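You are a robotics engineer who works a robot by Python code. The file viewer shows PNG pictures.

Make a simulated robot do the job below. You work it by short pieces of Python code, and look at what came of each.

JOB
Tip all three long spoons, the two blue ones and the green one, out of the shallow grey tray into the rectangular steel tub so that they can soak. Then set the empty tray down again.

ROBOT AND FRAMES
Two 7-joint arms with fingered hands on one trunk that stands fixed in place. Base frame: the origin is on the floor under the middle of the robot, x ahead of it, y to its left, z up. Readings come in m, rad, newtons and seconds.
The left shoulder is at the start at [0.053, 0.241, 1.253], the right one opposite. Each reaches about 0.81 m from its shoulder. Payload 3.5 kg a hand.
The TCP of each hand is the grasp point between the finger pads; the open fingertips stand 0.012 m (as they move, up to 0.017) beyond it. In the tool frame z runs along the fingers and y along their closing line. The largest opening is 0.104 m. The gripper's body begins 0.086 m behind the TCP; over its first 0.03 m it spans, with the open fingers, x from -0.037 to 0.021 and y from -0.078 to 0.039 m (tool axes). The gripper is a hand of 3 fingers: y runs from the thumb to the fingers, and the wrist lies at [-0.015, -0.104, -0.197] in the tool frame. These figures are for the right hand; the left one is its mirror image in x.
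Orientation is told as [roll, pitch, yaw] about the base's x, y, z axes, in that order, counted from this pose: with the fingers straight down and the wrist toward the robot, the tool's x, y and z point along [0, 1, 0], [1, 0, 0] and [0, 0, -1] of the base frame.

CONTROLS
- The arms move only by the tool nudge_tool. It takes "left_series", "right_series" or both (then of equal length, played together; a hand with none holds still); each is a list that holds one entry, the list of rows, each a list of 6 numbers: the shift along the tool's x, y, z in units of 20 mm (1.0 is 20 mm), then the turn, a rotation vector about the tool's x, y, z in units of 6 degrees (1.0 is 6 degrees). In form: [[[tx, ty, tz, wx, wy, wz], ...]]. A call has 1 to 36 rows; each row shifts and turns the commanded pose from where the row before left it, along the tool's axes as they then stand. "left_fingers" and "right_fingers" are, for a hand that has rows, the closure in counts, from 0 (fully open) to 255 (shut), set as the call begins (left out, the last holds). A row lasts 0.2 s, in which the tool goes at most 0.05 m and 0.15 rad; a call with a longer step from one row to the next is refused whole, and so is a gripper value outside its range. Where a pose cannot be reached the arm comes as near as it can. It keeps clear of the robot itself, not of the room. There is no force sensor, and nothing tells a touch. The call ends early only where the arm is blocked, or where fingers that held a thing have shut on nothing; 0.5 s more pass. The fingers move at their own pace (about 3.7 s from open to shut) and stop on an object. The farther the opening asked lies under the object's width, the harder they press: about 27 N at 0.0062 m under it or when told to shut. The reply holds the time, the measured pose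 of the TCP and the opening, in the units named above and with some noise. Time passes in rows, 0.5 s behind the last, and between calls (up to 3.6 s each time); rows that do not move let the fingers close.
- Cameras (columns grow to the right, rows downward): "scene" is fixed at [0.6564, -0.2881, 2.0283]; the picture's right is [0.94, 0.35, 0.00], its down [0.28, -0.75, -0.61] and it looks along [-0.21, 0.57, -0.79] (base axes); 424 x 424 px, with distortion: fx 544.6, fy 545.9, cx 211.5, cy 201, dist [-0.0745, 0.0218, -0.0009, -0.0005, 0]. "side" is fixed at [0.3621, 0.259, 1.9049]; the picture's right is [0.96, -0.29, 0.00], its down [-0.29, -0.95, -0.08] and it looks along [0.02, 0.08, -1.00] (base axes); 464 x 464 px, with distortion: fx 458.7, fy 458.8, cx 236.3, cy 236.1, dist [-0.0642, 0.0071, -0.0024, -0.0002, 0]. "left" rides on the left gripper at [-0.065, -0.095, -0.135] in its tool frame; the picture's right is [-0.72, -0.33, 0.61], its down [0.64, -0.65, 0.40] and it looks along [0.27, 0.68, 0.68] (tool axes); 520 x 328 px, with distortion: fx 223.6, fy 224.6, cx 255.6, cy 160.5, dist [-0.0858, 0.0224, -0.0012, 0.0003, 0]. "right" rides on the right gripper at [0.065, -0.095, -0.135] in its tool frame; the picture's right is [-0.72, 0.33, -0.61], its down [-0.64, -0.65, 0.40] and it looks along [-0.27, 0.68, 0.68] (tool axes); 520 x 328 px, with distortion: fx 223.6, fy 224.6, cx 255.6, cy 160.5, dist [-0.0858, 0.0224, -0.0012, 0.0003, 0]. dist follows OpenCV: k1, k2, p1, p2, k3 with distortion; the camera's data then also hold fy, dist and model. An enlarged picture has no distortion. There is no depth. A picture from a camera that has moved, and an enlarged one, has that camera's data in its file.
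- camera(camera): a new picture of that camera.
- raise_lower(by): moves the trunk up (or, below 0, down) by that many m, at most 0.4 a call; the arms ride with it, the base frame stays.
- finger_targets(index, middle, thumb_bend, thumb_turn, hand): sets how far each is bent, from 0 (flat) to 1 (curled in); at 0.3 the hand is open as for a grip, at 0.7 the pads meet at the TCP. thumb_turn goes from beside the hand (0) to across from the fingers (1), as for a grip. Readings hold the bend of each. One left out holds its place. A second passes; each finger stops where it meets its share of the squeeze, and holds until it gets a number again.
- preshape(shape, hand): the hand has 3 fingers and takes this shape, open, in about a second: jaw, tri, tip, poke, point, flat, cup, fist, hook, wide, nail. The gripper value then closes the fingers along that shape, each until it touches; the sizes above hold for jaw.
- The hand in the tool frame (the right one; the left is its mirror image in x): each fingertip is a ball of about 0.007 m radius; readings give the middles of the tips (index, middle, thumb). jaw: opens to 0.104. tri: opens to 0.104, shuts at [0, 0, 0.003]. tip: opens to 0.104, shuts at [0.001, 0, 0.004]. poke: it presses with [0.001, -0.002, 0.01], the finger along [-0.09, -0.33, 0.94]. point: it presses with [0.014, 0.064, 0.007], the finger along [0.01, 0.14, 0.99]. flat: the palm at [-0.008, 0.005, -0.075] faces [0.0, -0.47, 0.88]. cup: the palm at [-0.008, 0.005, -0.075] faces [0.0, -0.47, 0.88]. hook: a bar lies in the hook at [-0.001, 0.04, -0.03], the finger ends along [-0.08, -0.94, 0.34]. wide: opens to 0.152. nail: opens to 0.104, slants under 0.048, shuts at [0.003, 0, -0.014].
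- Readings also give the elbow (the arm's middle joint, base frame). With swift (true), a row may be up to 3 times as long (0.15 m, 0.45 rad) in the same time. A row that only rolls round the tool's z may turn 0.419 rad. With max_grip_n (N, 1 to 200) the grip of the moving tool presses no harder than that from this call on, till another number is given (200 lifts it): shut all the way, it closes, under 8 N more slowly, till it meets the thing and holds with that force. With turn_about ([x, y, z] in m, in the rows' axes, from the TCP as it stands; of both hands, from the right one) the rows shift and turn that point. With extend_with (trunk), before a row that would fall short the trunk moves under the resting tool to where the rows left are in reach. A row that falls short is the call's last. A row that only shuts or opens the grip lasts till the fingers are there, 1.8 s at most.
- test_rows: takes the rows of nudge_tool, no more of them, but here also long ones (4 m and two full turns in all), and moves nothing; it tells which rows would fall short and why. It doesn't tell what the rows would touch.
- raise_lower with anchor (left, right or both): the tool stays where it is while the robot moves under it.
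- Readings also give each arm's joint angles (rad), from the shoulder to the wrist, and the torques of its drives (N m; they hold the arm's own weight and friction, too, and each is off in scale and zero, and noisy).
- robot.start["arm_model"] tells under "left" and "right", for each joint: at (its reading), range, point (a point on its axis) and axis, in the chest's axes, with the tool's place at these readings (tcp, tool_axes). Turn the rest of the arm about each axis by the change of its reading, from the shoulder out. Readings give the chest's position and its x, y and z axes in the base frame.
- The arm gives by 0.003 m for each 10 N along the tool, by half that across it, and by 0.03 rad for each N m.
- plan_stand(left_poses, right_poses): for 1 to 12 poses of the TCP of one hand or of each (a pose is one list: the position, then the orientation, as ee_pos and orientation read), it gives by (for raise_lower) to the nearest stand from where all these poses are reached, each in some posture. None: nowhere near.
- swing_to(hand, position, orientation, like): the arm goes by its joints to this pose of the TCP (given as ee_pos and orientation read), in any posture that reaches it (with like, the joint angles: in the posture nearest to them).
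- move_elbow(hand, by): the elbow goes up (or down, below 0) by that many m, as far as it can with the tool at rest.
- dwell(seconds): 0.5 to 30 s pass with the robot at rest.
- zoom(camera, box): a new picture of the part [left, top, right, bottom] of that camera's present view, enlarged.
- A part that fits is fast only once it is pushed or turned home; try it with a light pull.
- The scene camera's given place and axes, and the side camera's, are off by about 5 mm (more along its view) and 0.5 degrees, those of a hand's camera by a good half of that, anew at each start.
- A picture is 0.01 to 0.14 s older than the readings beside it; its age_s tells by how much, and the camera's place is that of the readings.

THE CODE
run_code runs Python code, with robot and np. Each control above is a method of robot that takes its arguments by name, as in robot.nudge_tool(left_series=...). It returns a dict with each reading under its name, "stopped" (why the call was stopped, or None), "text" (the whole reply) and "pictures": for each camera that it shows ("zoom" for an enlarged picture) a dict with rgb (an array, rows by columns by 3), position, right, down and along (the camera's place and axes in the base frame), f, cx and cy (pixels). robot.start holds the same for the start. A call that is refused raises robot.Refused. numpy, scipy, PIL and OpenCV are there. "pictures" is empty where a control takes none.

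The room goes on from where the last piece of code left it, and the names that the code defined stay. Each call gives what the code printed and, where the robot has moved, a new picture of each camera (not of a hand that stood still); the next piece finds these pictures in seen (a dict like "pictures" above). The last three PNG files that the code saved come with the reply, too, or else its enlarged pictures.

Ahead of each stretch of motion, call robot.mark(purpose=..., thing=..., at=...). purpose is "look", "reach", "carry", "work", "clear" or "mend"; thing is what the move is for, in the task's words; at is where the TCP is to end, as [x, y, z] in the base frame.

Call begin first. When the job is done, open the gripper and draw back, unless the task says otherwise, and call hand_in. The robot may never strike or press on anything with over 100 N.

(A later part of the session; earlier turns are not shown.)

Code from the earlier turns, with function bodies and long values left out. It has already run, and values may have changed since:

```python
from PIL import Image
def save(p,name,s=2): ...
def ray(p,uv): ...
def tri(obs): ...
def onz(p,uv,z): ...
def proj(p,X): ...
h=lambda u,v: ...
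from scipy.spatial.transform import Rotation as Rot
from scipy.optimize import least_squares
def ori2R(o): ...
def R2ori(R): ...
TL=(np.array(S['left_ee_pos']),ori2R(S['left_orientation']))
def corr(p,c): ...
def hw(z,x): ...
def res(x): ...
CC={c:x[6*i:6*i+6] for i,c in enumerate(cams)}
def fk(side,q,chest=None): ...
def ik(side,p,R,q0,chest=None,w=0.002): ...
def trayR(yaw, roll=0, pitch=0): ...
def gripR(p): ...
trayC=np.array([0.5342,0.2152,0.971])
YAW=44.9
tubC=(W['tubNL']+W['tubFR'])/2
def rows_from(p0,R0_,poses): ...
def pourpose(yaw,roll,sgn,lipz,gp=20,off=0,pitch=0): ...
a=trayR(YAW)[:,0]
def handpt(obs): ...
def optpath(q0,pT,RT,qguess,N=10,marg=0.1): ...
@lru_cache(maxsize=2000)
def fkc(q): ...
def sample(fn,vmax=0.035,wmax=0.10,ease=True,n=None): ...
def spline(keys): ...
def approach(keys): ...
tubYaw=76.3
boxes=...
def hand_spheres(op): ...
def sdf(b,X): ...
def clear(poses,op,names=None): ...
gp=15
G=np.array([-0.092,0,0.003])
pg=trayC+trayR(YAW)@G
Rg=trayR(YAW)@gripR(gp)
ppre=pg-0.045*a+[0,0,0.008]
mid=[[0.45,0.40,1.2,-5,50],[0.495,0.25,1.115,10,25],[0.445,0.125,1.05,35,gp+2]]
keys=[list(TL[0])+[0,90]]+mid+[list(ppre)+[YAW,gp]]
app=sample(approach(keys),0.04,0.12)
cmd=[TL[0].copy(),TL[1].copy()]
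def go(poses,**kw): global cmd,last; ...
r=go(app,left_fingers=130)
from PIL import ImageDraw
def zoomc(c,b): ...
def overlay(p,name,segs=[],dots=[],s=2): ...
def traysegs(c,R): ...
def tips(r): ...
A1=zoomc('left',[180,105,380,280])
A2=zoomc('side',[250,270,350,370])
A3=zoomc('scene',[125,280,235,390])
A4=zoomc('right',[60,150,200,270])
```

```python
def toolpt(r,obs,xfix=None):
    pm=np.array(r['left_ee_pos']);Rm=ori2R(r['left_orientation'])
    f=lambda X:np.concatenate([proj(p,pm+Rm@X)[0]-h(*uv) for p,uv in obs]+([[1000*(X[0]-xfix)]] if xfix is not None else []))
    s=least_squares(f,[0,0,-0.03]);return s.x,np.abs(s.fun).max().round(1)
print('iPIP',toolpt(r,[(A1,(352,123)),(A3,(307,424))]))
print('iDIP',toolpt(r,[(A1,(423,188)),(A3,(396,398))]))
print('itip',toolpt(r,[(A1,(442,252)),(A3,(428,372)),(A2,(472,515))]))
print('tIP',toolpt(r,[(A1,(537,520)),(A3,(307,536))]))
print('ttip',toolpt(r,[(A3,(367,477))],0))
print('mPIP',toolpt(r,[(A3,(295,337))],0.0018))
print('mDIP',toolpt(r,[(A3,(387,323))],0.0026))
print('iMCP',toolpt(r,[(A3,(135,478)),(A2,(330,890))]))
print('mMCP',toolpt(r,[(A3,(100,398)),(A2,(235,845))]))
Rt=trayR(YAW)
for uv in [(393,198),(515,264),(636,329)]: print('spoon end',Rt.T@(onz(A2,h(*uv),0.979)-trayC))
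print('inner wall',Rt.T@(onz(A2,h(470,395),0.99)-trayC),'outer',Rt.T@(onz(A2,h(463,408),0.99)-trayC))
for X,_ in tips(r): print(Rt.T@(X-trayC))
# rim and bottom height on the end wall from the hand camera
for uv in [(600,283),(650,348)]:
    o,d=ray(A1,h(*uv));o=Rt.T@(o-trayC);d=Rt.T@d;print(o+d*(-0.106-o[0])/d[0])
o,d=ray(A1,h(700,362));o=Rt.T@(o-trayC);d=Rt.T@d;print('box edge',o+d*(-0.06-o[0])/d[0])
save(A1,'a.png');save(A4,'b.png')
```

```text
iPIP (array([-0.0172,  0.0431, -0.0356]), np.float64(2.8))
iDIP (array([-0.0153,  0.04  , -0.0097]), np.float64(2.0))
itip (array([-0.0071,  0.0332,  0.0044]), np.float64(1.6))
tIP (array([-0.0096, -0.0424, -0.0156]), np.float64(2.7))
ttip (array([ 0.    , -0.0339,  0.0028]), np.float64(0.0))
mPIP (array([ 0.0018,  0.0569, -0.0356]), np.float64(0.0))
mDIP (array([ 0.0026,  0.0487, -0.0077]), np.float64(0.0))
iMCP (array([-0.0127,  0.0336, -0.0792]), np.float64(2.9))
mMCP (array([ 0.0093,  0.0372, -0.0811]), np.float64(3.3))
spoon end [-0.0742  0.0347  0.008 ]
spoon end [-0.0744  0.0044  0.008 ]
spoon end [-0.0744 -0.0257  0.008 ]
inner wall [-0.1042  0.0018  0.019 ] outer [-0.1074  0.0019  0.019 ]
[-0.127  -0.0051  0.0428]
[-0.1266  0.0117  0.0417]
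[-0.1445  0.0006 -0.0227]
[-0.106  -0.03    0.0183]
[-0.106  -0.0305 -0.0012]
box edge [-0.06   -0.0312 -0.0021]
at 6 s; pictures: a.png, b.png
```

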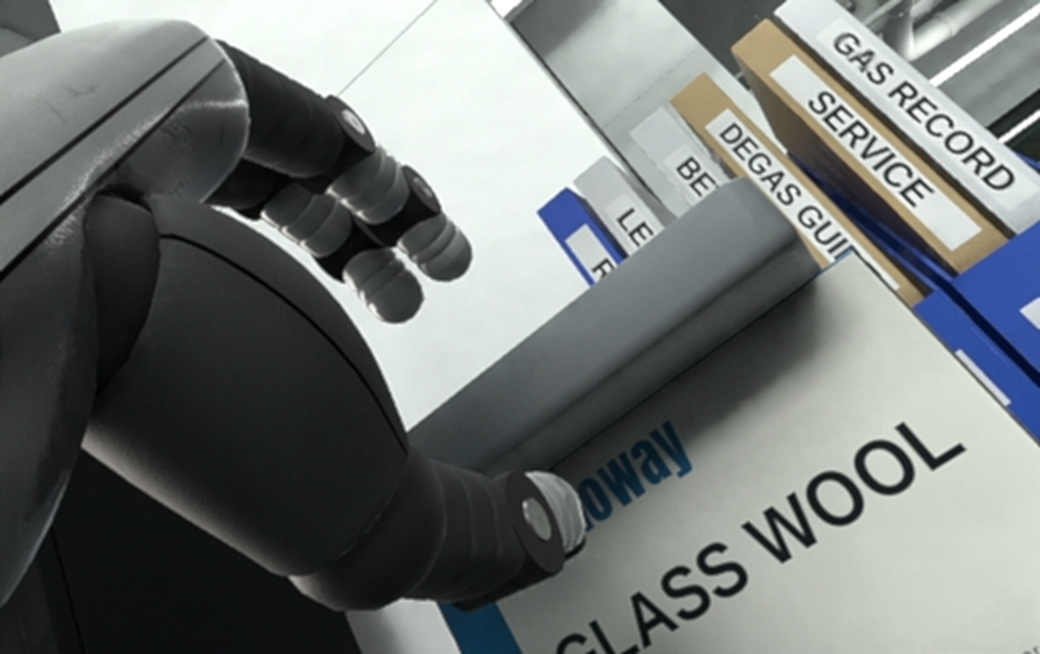

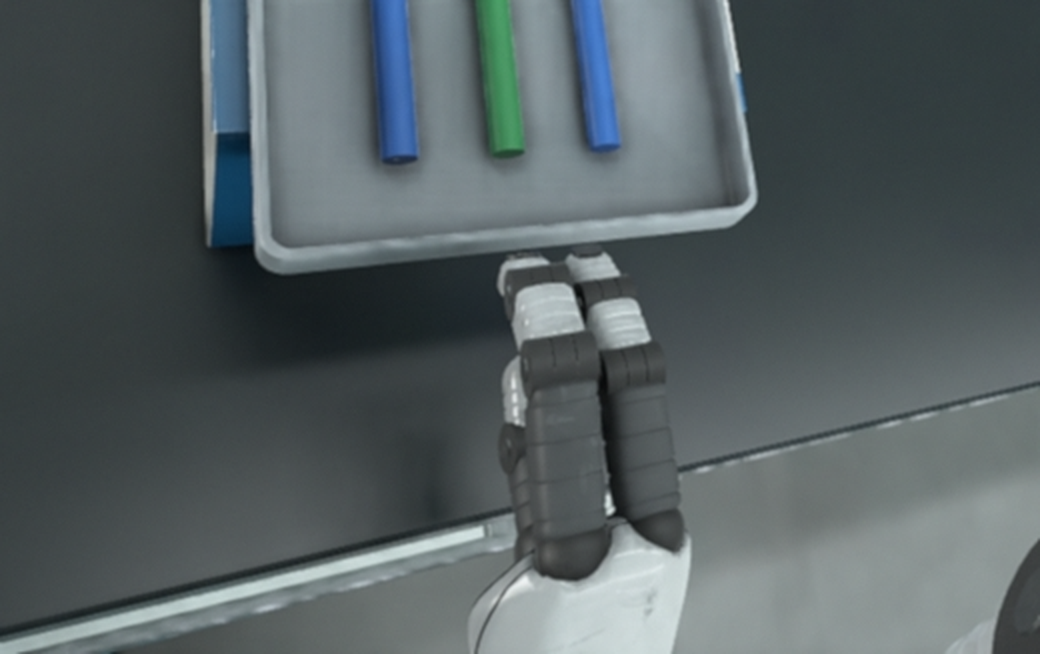

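```python
trayC=np.array([0.5342,0.2152,0.970])
G=np.array([-0.0902,0,0.0026]);pg=trayC+trayR(YAW)@G
p0=cmd[0].copy()
poses=[(p0+(pg-p0)*u,Rg) for u in (0.2,0.55,0.85,1.0)]
r=go(poses)
for X,_ in tips(r): print(Rt.T@(X-trayC))
A1=zoomc('left',[180,105,380,280]);A2=zoomc('side',[260,260,350,350]);A3=zoomc('scene',[150,280,240,370])
for p,n in[(A1,'a.png'),(A2,'b.png'),(A3,'c.png')]: overlay(p,n,traysegs(trayC,trayR(YAW)),tips(r))
```

```text
t: 6.8
left_ee_pos: [0.4686, 0.1503, 0.9738]
left_orientation: [-0.012, -1.311, 0.792]
left_opening: 0.051
left_shape: jaw
left_bend: [0.5, 0.5, 0.5, 1.0]
left_fingertips: [[-0.006, 0.0332, 0.0036], [0.0108, 0.0323, 0.0041], [-0.0001, -0.0346, 0.0035]]
left_joint angles: [0.309, 0.035, -0.953, 1.438, -1.759, -1.717, 1.552]
left_joint torques: [7.09, -3.83, 1.83, 4.57, -0.8, 0.12, 0.09]
left_elbow: [0.1355, 0.2299, 0.962]
right_ee_pos: [0.4062, 0.0555, 1.2637]
right_orientation: [0.002, 0.0, 0.0]
right_opening: 0.1037
right_shape: jaw
right_bend: [0.3, 0.3, 0.3, 0.97]
right_fingertips: [[0.0044, 0.0583, 0.0036], [-0.0113, 0.0586, 0.0044], [0.0001, -0.0592, 0.0014]]
right_joint angles: [2.11, 0.056, -1.311, 1.688, -1.745, 1.836, -1.559]
right_joint torques: [9.12, 2.79, 3.74, -2.52, -0.64, -0.04, 0.06]
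right_elbow: [0.3237, -0.2307, 1.3921]
left joints allow a turn about the tool's z of: [2.793, -0.349]
trunk travel left (down, up): [-0.349, 0.405]
chest position: [0.0344, -0.0007, 1.2551]
chest axes: [[0.9958, 0.0, -0.0917], [0.0, 1.0, 0.0], [0.0917, 0.0, 0.9958]]
stopped None err [-0.0017 -0.0012  0.0012] [-0.0437 -0.2066 -0.186 ]
[-0.0803 -0.0056  0.035 ]
[-0.08    0.0112  0.0339]
[-0.0978  0.0001 -0.0305]
at 7 s; pictures: scene, left, side, a.png, b.png, c.png
```

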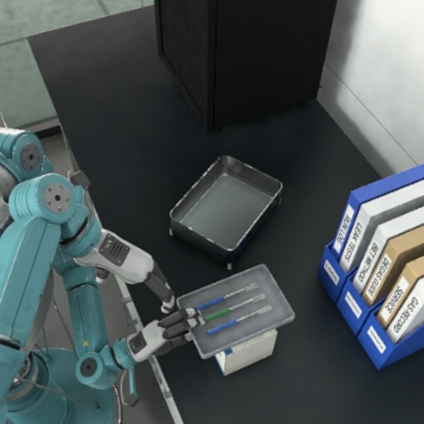

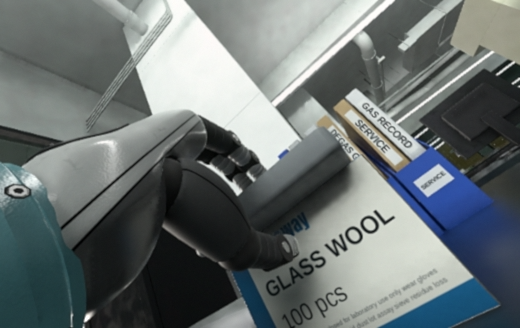

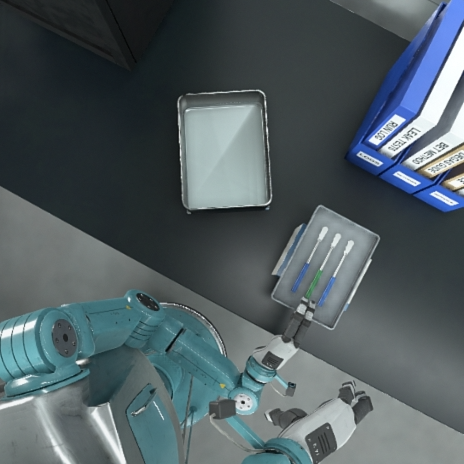

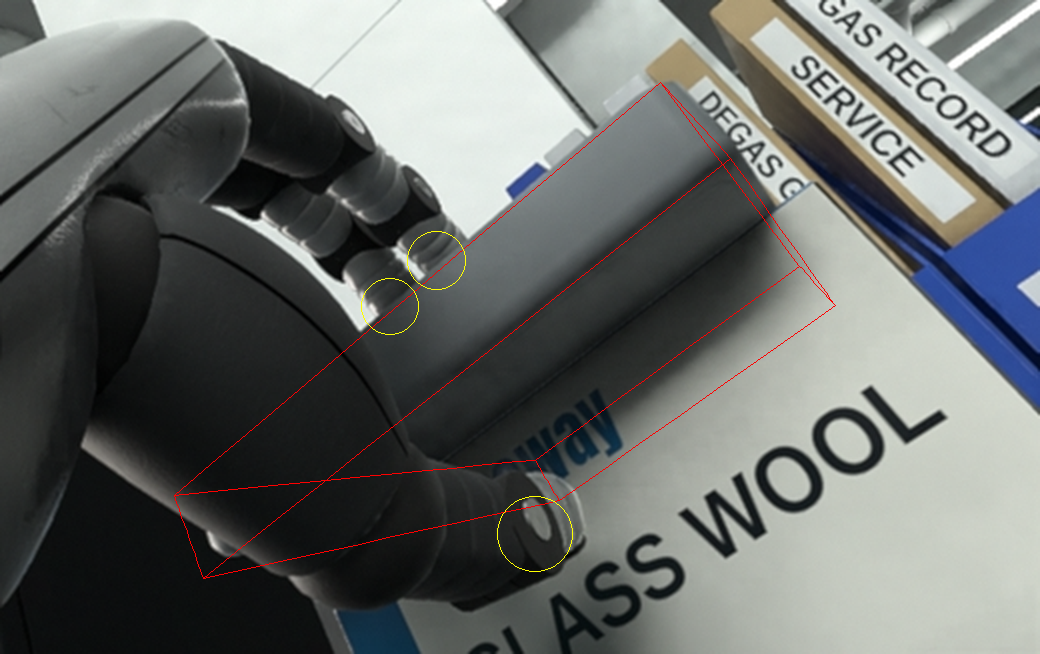

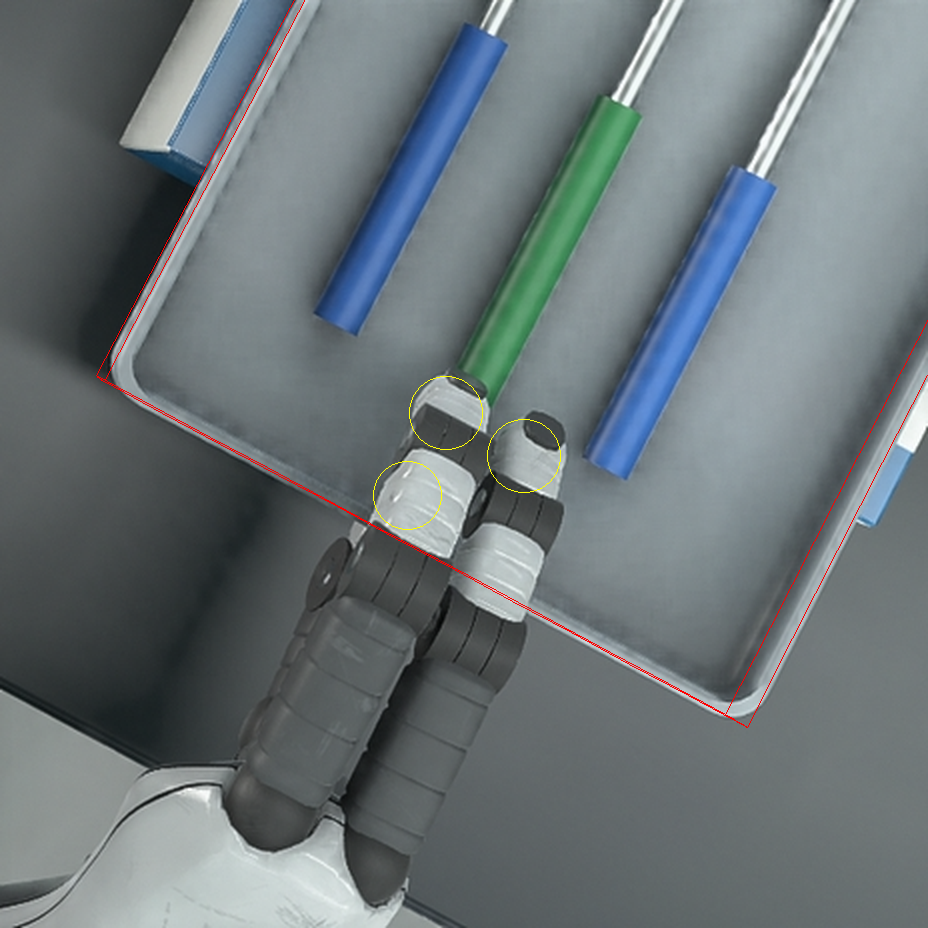

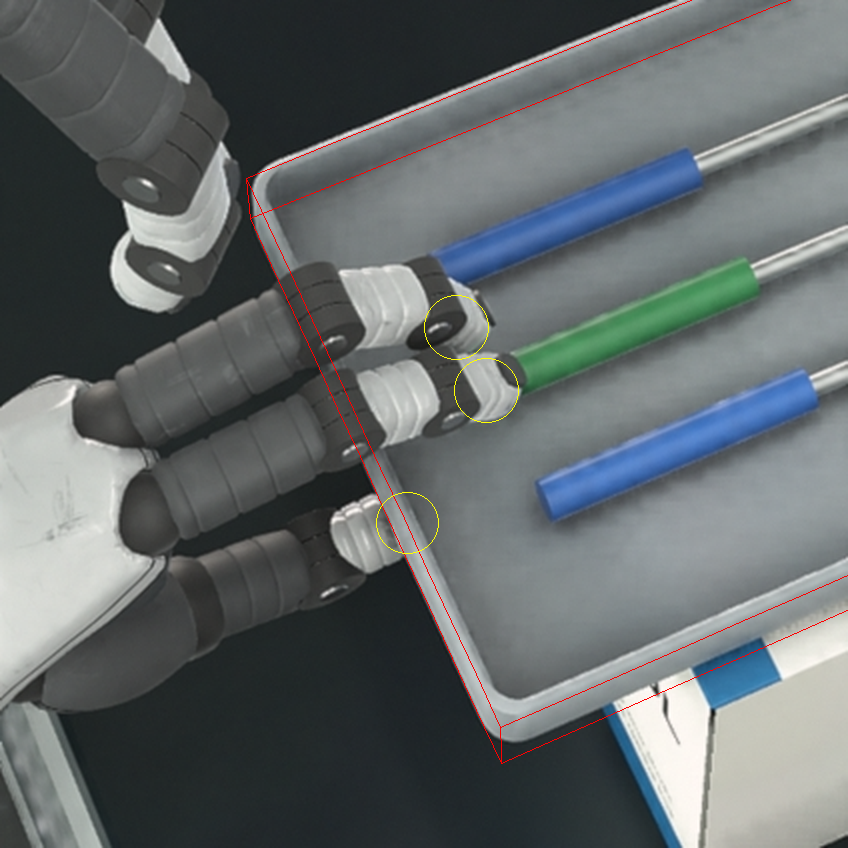

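```python
r=go([(pg,Rg)],left_fingers=255)
for X,_ in tips(r): print(Rt.T@(X-trayC))
A1=zoomc('left',[180,105,380,280]);A2=zoomc('side',[250,195,400,345]);A3=zoomc('scene',[150,245,300,395])
for p,n in[(A1,'a.png'),(A2,'b.png'),(A3,'c.png')]: overlay(p,n,traysegs(trayC,trayR(YAW)),tips(r))
```

```text
t: 9.5
left_ee_pos: [0.4684, 0.1505, 0.9738]
left_orientation: [-0.011, -1.31, 0.795]
left_opening: 0.0019
left_shape: jaw
left_bend: [0.71, 0.71, 0.68, 1.0]
left_fingertips: [[-0.0055, 0.005, 0.0032], [0.0087, 0.0052, 0.0026], [0.0, -0.0084, 0.0019]]
left_joint angles: [0.309, 0.035, -0.951, 1.438, -1.758, -1.717, 1.55]
left_joint torques: [6.31, -4.53, 1.44, 3.82, -0.43, 0.21, 0.06]
left_elbow: [0.1355, 0.2299, 0.962]
right_ee_pos: [0.406, 0.0556, 1.2637]
right_orientation: [0.002, 0.0, 0.0]
right_opening: 0.1037
right_shape: jaw
right_bend: [0.3, 0.3, 0.3, 0.97]
right_fingertips: [[0.0044, 0.0583, 0.0036], [-0.0113, 0.0586, 0.0044], [0.0001, -0.0592, 0.0014]]
right_joint angles: [2.11, 0.056, -1.311, 1.688, -1.745, 1.836, -1.559]
right_joint torques: [9.15, 2.89, 3.71, -2.42, -0.63, -0.05, 0.06]
right_elbow: [0.3237, -0.2307, 1.3921]
left joints allow a turn about the tool's z of: [2.793, -0.349]
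trunk travel left (down, up): [-0.349, 0.405]
chest position: [0.0342, -0.0006, 1.2551]
chest axes: [[0.9958, 0.0, -0.0915], [0.0, 1.0, -0.0001], [0.0915, 0.0001, 0.9958]]
stopped None err [-0.0019 -0.001   0.0012] [-0.0739 -0.1561  0.0413]
[-0.0879 -0.0049  0.0078]
[-0.0884  0.0093  0.0081]
[-0.0926  0.0006 -0.0048]
at 10 s; pictures: scene, left, side, a.png, b.png, c.png
```

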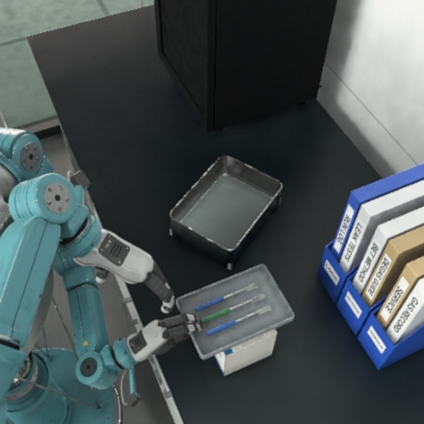

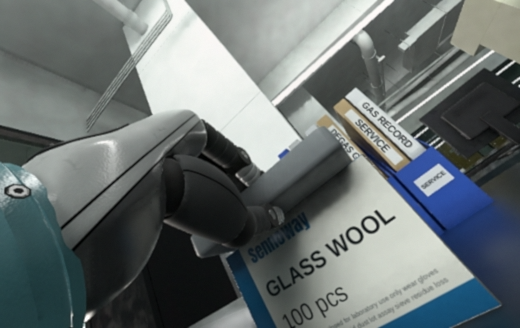

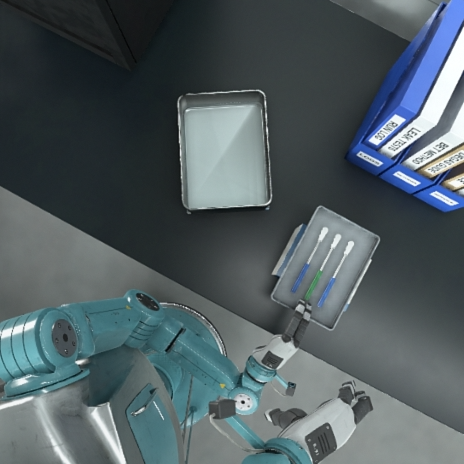

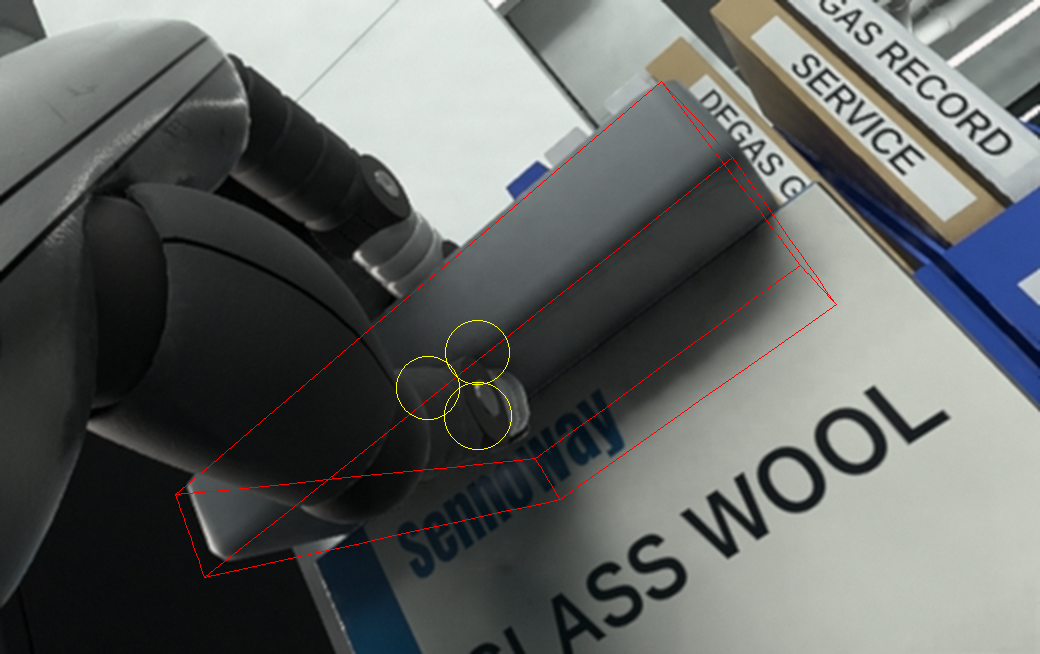

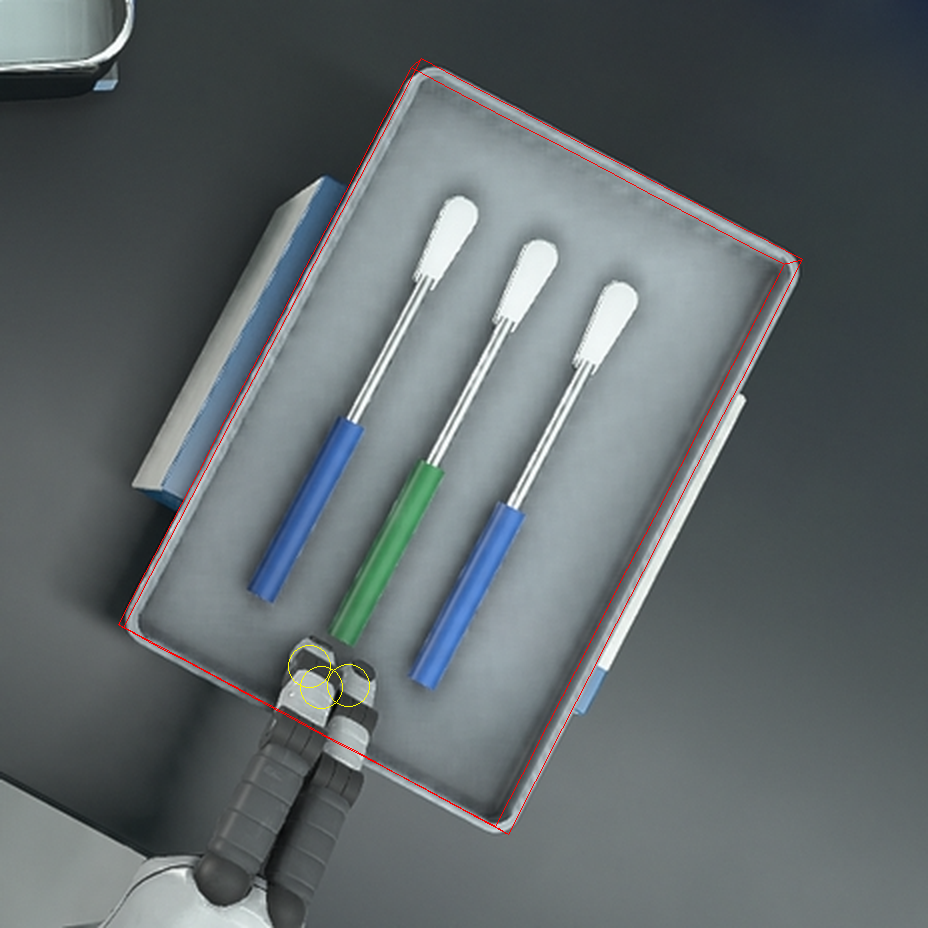

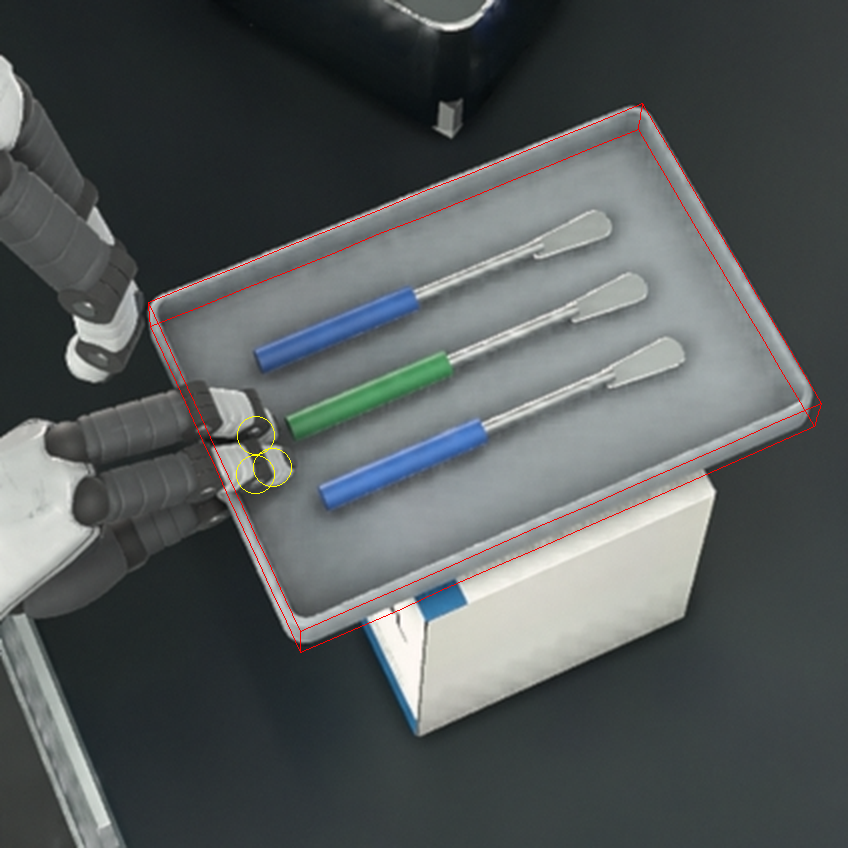

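```python
r_grip=r
robot.mark(purpose='carry',thing='shallow grey tray with the three spoons',at=[0.36,0.44,1.03])
poses=[(pg+[0,0,dz],Rg) for dz in (0.004,0.012,0.022,0.031,0.035)]
r=go(poses)
A1=zoomc('left',[180,105,380,280]);A2=zoomc('side',[250,195,400,345]);A3=zoomc('scene',[150,240,300,390])
for p,n in[(A1,'a.png'),(A2,'b.png'),(A3,'c.png')]: overlay(p,n,traysegs(trayC+[0,0,0.035],trayR(YAW)),tips(r))
```

```text
t: 10.9
left_ee_pos: [0.469, 0.1499, 1.0083]
left_orientation: [-0.009, -1.303, 0.789]
left_opening: 0.0012
left_shape: jaw
left_bend: [0.71, 0.71, 0.68, 1.0]
left_fingertips: [[-0.005, 0.0039, 0.0029], [0.0088, 0.0043, 0.0033], [0.0, -0.0084, 0.0019]]
left_joint angles: [0.314, 0.047, -0.942, 1.571, -1.758, -1.684, 1.428]
left_joint torques: [8.17, -3.65, 1.84, 5.18, -1.65, 0.26, 0.09]
left_elbow: [0.1384, 0.2305, 0.9616]
right_ee_pos: [0.4064, 0.0555, 1.2637]
right_orientation: [0.002, 0.0, 0.0]
right_opening: 0.1037
right_shape: jaw
right_bend: [0.3, 0.3, 0.3, 0.97]
right_fingertips: [[0.0044, 0.0583, 0.0036], [-0.0113, 0.0586, 0.0044], [0.0001, -0.0592, 0.0014]]
right_joint angles: [2.11, 0.056, -1.311, 1.688, -1.744, 1.836, -1.559]
right_joint torques: [9.12, 2.66, 3.74, -2.46, -0.64, -0.04, 0.07]
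right_elbow: [0.3245, -0.2243, 1.3891]
left joints allow a turn about the tool's z of: [2.618, -0.524]
trunk travel left (down, up): [-0.349, 0.405]
chest position: [0.0346, -0.0007, 1.2551]
chest axes: [[0.9958, 0.0, -0.0918], [0.0, 1.0, 0.0], [0.0918, 0.0, 0.9958]]
stopped None err [-0.0013 -0.0016  0.0007] [-0.3385  0.1472 -0.1913]
at 11 s; pictures: scene, left, side, a.png, b.png, c.png
```

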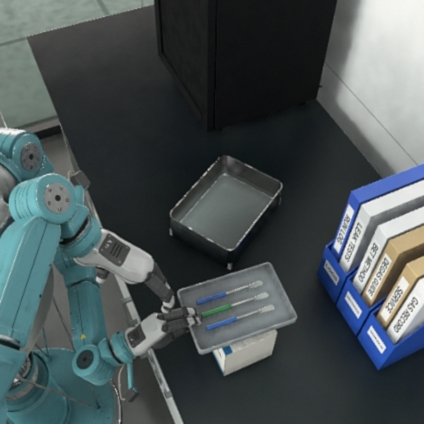

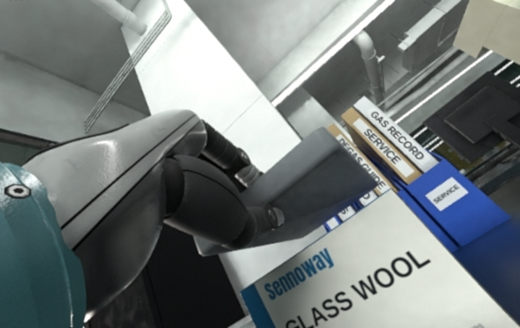

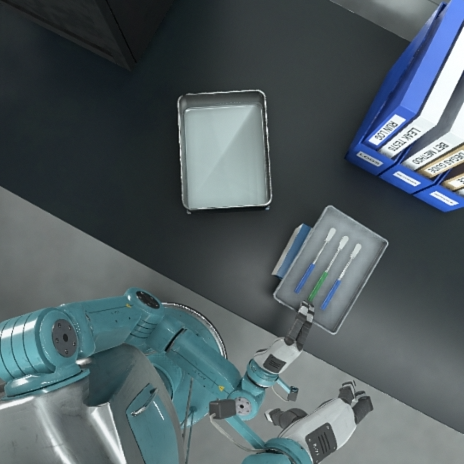

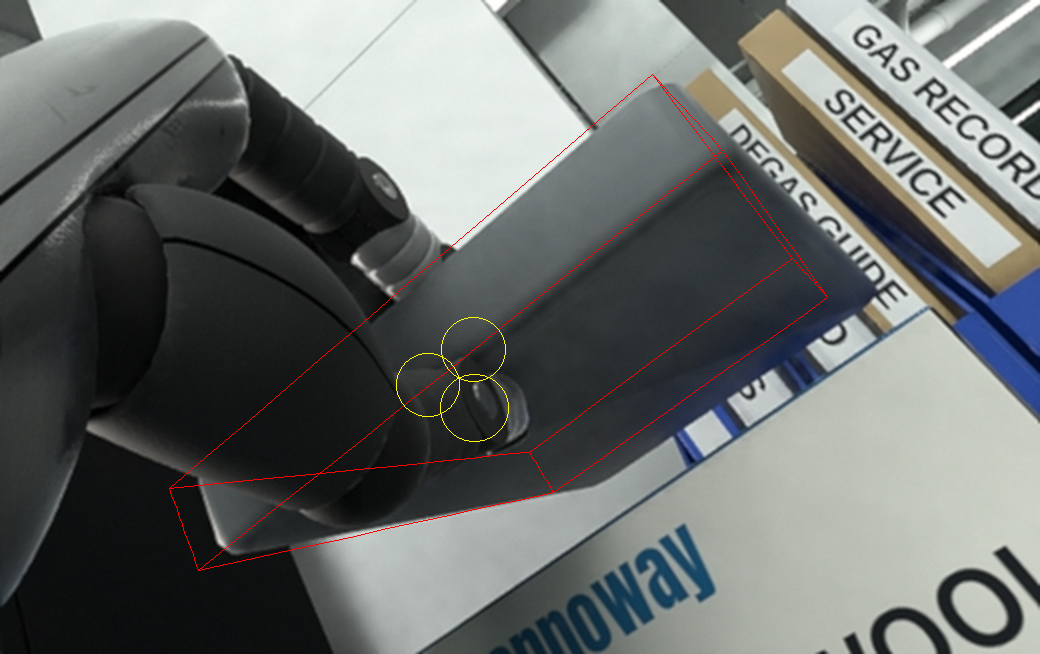

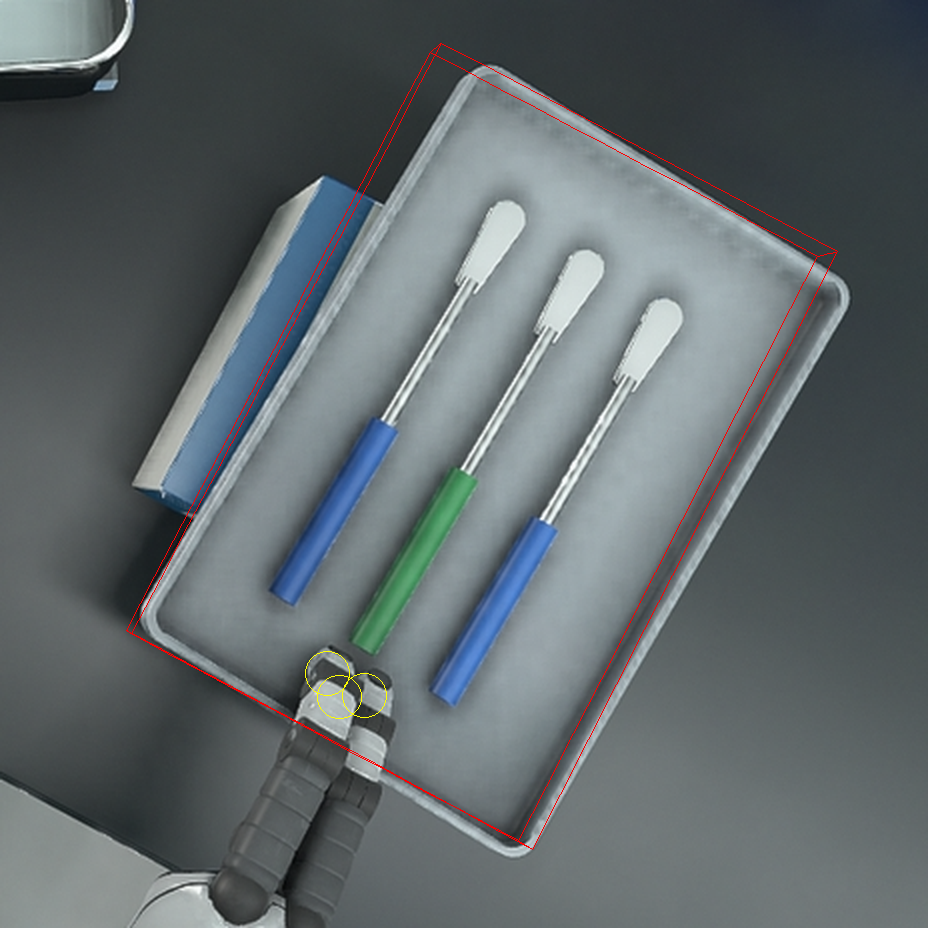

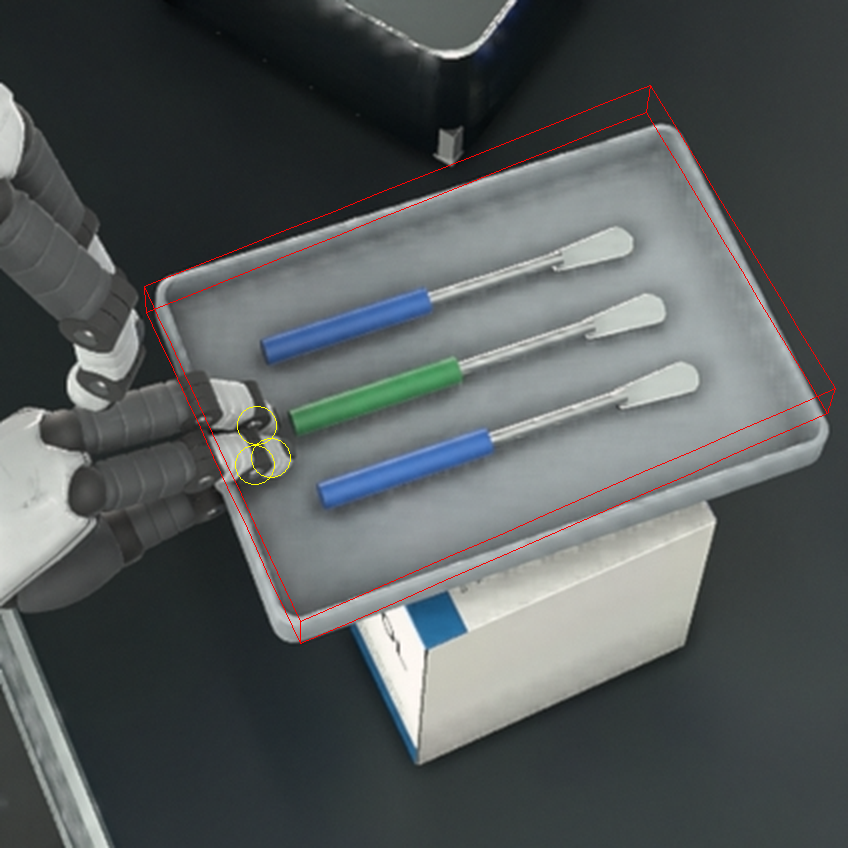

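```python
CN={'NL':(-1,1),'FL':(1,1),'FR':(1,-1),'NR':(-1,-1)}
def fittray(obs,c0,R0_):
    def f(v):
        R=Rot.from_rotvec(v[3:]).as_matrix()@R0_;c=c0+v[:3];out=[]
        for p,k,uv in obs:
            z=0.0 if k.endswith('b') else 0.02
            out+=list(proj(p,c+R@np.array([CN[k[:2]][0]*0.106,CN[k[:2]][1]*0.0707,z]))[0]-h(*uv))
        return np.array(out)
    s=least_squares(f,np.zeros(6));R=Rot.from_rotvec(s.x[3:]).as_matrix()@R0_
    print('fit',c0+s.x[:3],'yaw,pitch,roll',Rot.from_matrix(R).as_euler('ZYX',degrees=True),'res',np.abs(s.fun).max())
    return c0+s.x[:3],R
obs=[(A2,'NL',(136,626)),(A2,'FL',(482,57)),(A2,'FR',(855,290)),(A2,'NR',(523,862)),(A3,'NL',(150,283)),(A3,'FL',(675,119)),(A3,'FR',(833,432)),(A3,'NR',(286,629)),(A1,'FRb',(882,297)),(A1,'FLb',(597,486))]
c1,R1=fittray(obs,trayC+[0,0,0.035],trayR(YAW))
G1=R1.T@(cmd[0]-c1);GR1=R1.T@cmd[1];print(G1)
def tcp_of(c,R): return c+R@G1,R@GR1
LIP=np.array([0,-0.0707,0.02])
tl=trayR(tubYaw)[:,1];ta=trayR(tubYaw)[:,0]
def lipat(off,al,z): return list(np.r_[tubC[:2],z]+tl*off+ta*al)
def traypath(keys):
    sp=spline(keys)
    def ft(u):
        v=sp(u);R=trayR(v[3],v[5],v[4]);return v[:3]-R@LIP,R
    return ft
def traypts(c,R):
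    g=[(x,y,z) for x in np.linspace(-.106,.106,13) for y in np.linspace(-.0707,.0707,9) for z in (0,0.02)]
    return c+np.array(g)@R.T
def trayclear(poses,names=('box','tub')):
    out={}
    for bn in names:
        out[bn]=[round(float(min(sdf(boxes[bn],X) for X in traypts(p-R@GR1.T@G1,R@GR1.T))),3) for p,R in poses]
    return out
e=Rot.from_matrix(R1).as_euler('ZYX',degrees=True)
l0=c1+R1@LIP;print(l0,lipat(0,0,1))
keys=[list(l0)+list(e),[0.555,0.235,1.052,50,1,0],[0.495,0.39,1.052,63,1,0],lipat(-0.035,0,1.015)+[71,1,10],lipat(-0.015,0,0.985)+[73,1,35],lipat(0,0,0.967)+[73,1,65]]
ft=traypath(keys)
carry=sample(lambda u:tcp_of(*ft(u)),0.026,0.09)
print(len(carry),clear(carry,0.002),trayclear(carry))
keys2=[keys[-1],lipat(0.005,0,0.96)+[73,1,90],lipat(0.012,0,0.958)+[73,1,115],lipat(0.018,0,0.958)+[73,1,135]]
ft2=traypath(keys2);pour=sample(lambda u:tcp_of(*ft2(u)),0.026,0.3,ease=False)
print(len(pour),clear(pour,0.002),trayclear(pour))
print(robot.test_rows(left_series=[rows_from(*cmd,carry+pour)])['text'])
for p,R in carry+pour: print(p.round(3),(p+R@np.array([0.015,-0.104,-0.197])).round(3))
```

```text
fit [0.5375 0.2095 0.9998] yaw,pitch,roll [41.151   2.1622  1.198 ] res 3.9032410449794384
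[-0.0889  0.0007  0.0044]
[0.5848 0.1564 1.0183] [np.float64(0.41160549778592687), np.float64(0.5190217406119562), np.float64(1.0)]
30 {'tray': (-0.008, 11, 'cam'), 'box': (0.026, 12, 'cam'), 'tub': (0.048, 16, 'tMCP'), 'table': (0.04, 20, 'cam'), 'rhand': (0.151, 5, 'palm')} {'box': [0.027, 0.031, 0.038, 0.047, 0.056, 0.06, 0.061, 0.061, 0.061, 0.063, 0.07, 0.082, 0.097, 0.113, 0.131, 0.149, 0.154, 0.155, 0.157, 0.158, 0.16, 0.162, 0.164, 0.167, 0.168, 0.17, 0.171, 0.172, 0.172, 0.172], 'tub': [0.109, 0.105, 0.1, 0.095, 0.092, 0.09, 0.089, 0.089, 0.089, 0.089, 0.089, 0.088, 0.084, 0.077, 0.068, 0.055, 0.046, 0.039, 0.034, 0.03, 0.026, 0.023, 0.021, 0.019, 0.017, 0.016, 0.016, 0.016, 0.016, 0.016]}
5 {'tray': (0.08, 4, 'palm'), 'box': (0.075, 4, 'palm'), 'tub': (0.05, 4, 'palm'), 'table': (0.064, 0, 'cam'), 'rhand': (0.148, 4, 'wrist')} {'box': [0.174, 0.177, 0.172, 0.158, 0.134], 'tub': [0.016, 0.017, 0.015, 0.015, 0.015]}
every row is in reach
left fingertips at the last pose, as now bent (base frame): [[0.406, 0.432, 1.015], [0.415, 0.428, 1.025], [0.399, 0.429, 1.027]]
[0.469 0.153 1.009] [0.306 0.01  0.959]
[0.467 0.158 1.012] [0.306 0.012 0.962]
[0.463 0.166 1.018] [0.306 0.017 0.967]
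[0.458 0.178 1.026] [0.305 0.024 0.974]
[0.451 0.194 1.034] [0.305 0.034 0.981]
[0.442 0.216 1.038] [0.304 0.049 0.984]
[0.432 0.24  1.038] [0.302 0.066 0.984]
[0.422 0.263 1.038] [0.3   0.084 0.984]
[0.413 0.287 1.038] [0.298 0.103 0.984]
[0.403 0.311 1.038] [0.296 0.123 0.984]
[0.394 0.335 1.038] [0.294 0.143 0.984]
[0.385 0.359 1.037] [0.291 0.164 0.983]
[0.377 0.384 1.034] [0.288 0.186 0.98 ]
[0.37  0.408 1.029] [0.284 0.209 0.975]
[0.361 0.431 1.023] [0.279 0.231 0.969]
[0.35  0.45  1.015] [0.27  0.248 0.962]
[0.343 0.451 1.012] [0.262 0.25  0.959]
[0.34  0.451 1.011] [0.256 0.25  0.961]
[0.338 0.451 1.012] [0.251 0.251 0.963]
[0.337 0.451 1.013] [0.246 0.252 0.966]
[0.336 0.451 1.015] [0.242 0.253 0.971]
[0.336 0.451 1.016] [0.237 0.254 0.975]
[0.336 0.45  1.018] [0.234 0.255 0.981]
[0.337 0.45  1.02 ] [0.232 0.256 0.987]
[0.338 0.45  1.022] [0.23  0.256 0.992]
[0.34  0.449 1.024] [0.23  0.257 0.997]
[0.341 0.449 1.025] [0.23  0.257 1.001]
[0.343 0.448 1.026] [0.23  0.257 1.003]
[0.343 0.448 1.026] [0.23  0.256 1.005]
[0.344 0.448 1.027] [0.231 0.256 1.006]
[0.356 0.444 1.031] [0.239 0.254 1.023]
[0.369 0.44  1.033] [0.251 0.251 1.04 ]
[0.382 0.436 1.033] [0.266 0.246 1.053]
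[0.395 0.432 1.029] [0.285 0.24  1.062]
[0.406 0.428 1.021] [0.304 0.234 1.065]
at 11 s; pictures: scene, side
```

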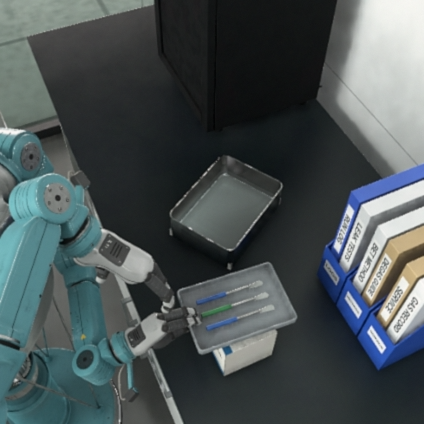

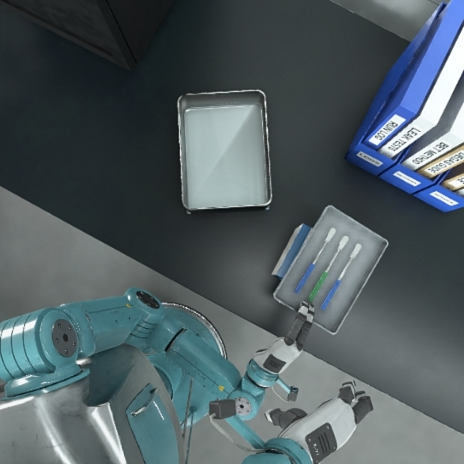

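```python
keys=[list(l0)+list(e),[0.553,0.235,1.056,50,1,0],[0.49,0.39,1.056,63,1,0],lipat(-0.03,0,1.015)+[72,1,10]]
ft=traypath(keys)
carry=sample(lambda u:tcp_of(*ft(u)),0.026,0.09)
print(len(carry),clear(carry,0.002,['box','tub','table','rhand']))
t=robot.test_rows(left_series=[rows_from(*cmd,carry)])['text'];print(t)
if t.startswith('every'):
    r=go(carry)
    c2,R2=ft(1.0)
    A1=zoomc('left',[180,105,380,280]);A2=zoomc('side',[125,70,285,230]);A3=zoomc('scene',[135,120,295,280])
    for p,n in[(A1,'a.png'),(A2,'b.png'),(A3,'c.png')]: overlay(p,n,traysegs(c2,R2),tips(r))
```

```text
17 {'box': (0.032, 0, 'thumb'), 'tub': (0.05, 16, 'tMCP'), 'table': (0.054, 16, 'wrist'), 'rhand': (0.147, 4, 'palm')}
every row is in reach
left fingertips at the last pose, as now bent (base frame): [[0.349, 0.452, 1.016], [0.336, 0.455, 1.018], [0.342, 0.45, 1.004]]
t: 14.7
left_ee_pos: [0.3433, 0.4497, 1.0123]
left_orientation: [0.577, -1.292, 0.759]
left_opening: 0.0021
left_shape: jaw
left_bend: [0.71, 0.71, 0.67, 1.0]
left_fingertips: [[-0.0036, 0.0018, 0.0026], [0.007, 0.0039, 0.0029], [-0.0011, -0.0112, 0.0023]]
left_joint angles: [-0.161, 0.419, -0.307, 1.998, -1.677, -1.66, 1.323]
left_joint torques: [3.95, 3.99, 3.27, 5.23, -1.55, 0.15, 0.1]
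left_elbow: [0.0096, 0.3548, 0.9752]
right_ee_pos: [0.4064, 0.0556, 1.2636]
right_orientation: [0.002, 0.0, 0.0]
right_opening: 0.1037
right_shape: jaw
right_bend: [0.3, 0.3, 0.3, 0.97]
right_fingertips: [[0.0044, 0.0583, 0.0036], [-0.0113, 0.0586, 0.0044], [0.0001, -0.0592, 0.0014]]
right_joint angles: [2.108, 0.056, -1.312, 1.688, -1.745, 1.836, -1.559]
right_joint torques: [9.23, 2.34, 3.69, -2.45, -0.63, -0.05, 0.06]
right_elbow: [0.3245, -0.2243, 1.3891]
left joints allow a turn about the tool's z of: [1.396, -2.269]
trunk travel left (down, up): [-0.349, 0.405]
chest position: [0.0344, -0.0006, 1.2555]
chest axes: [[0.9958, 0.0, -0.0915], [0.0, 1.0, -0.0001], [0.0915, 0.0001, 0.9958]]
stopped None err [-0.0005 -0.0002 -0.0013] [-0.2271 -0.0163 -0.0802]
at 15 s; pictures: scene, left, side, a.png, b.png, c.png
```

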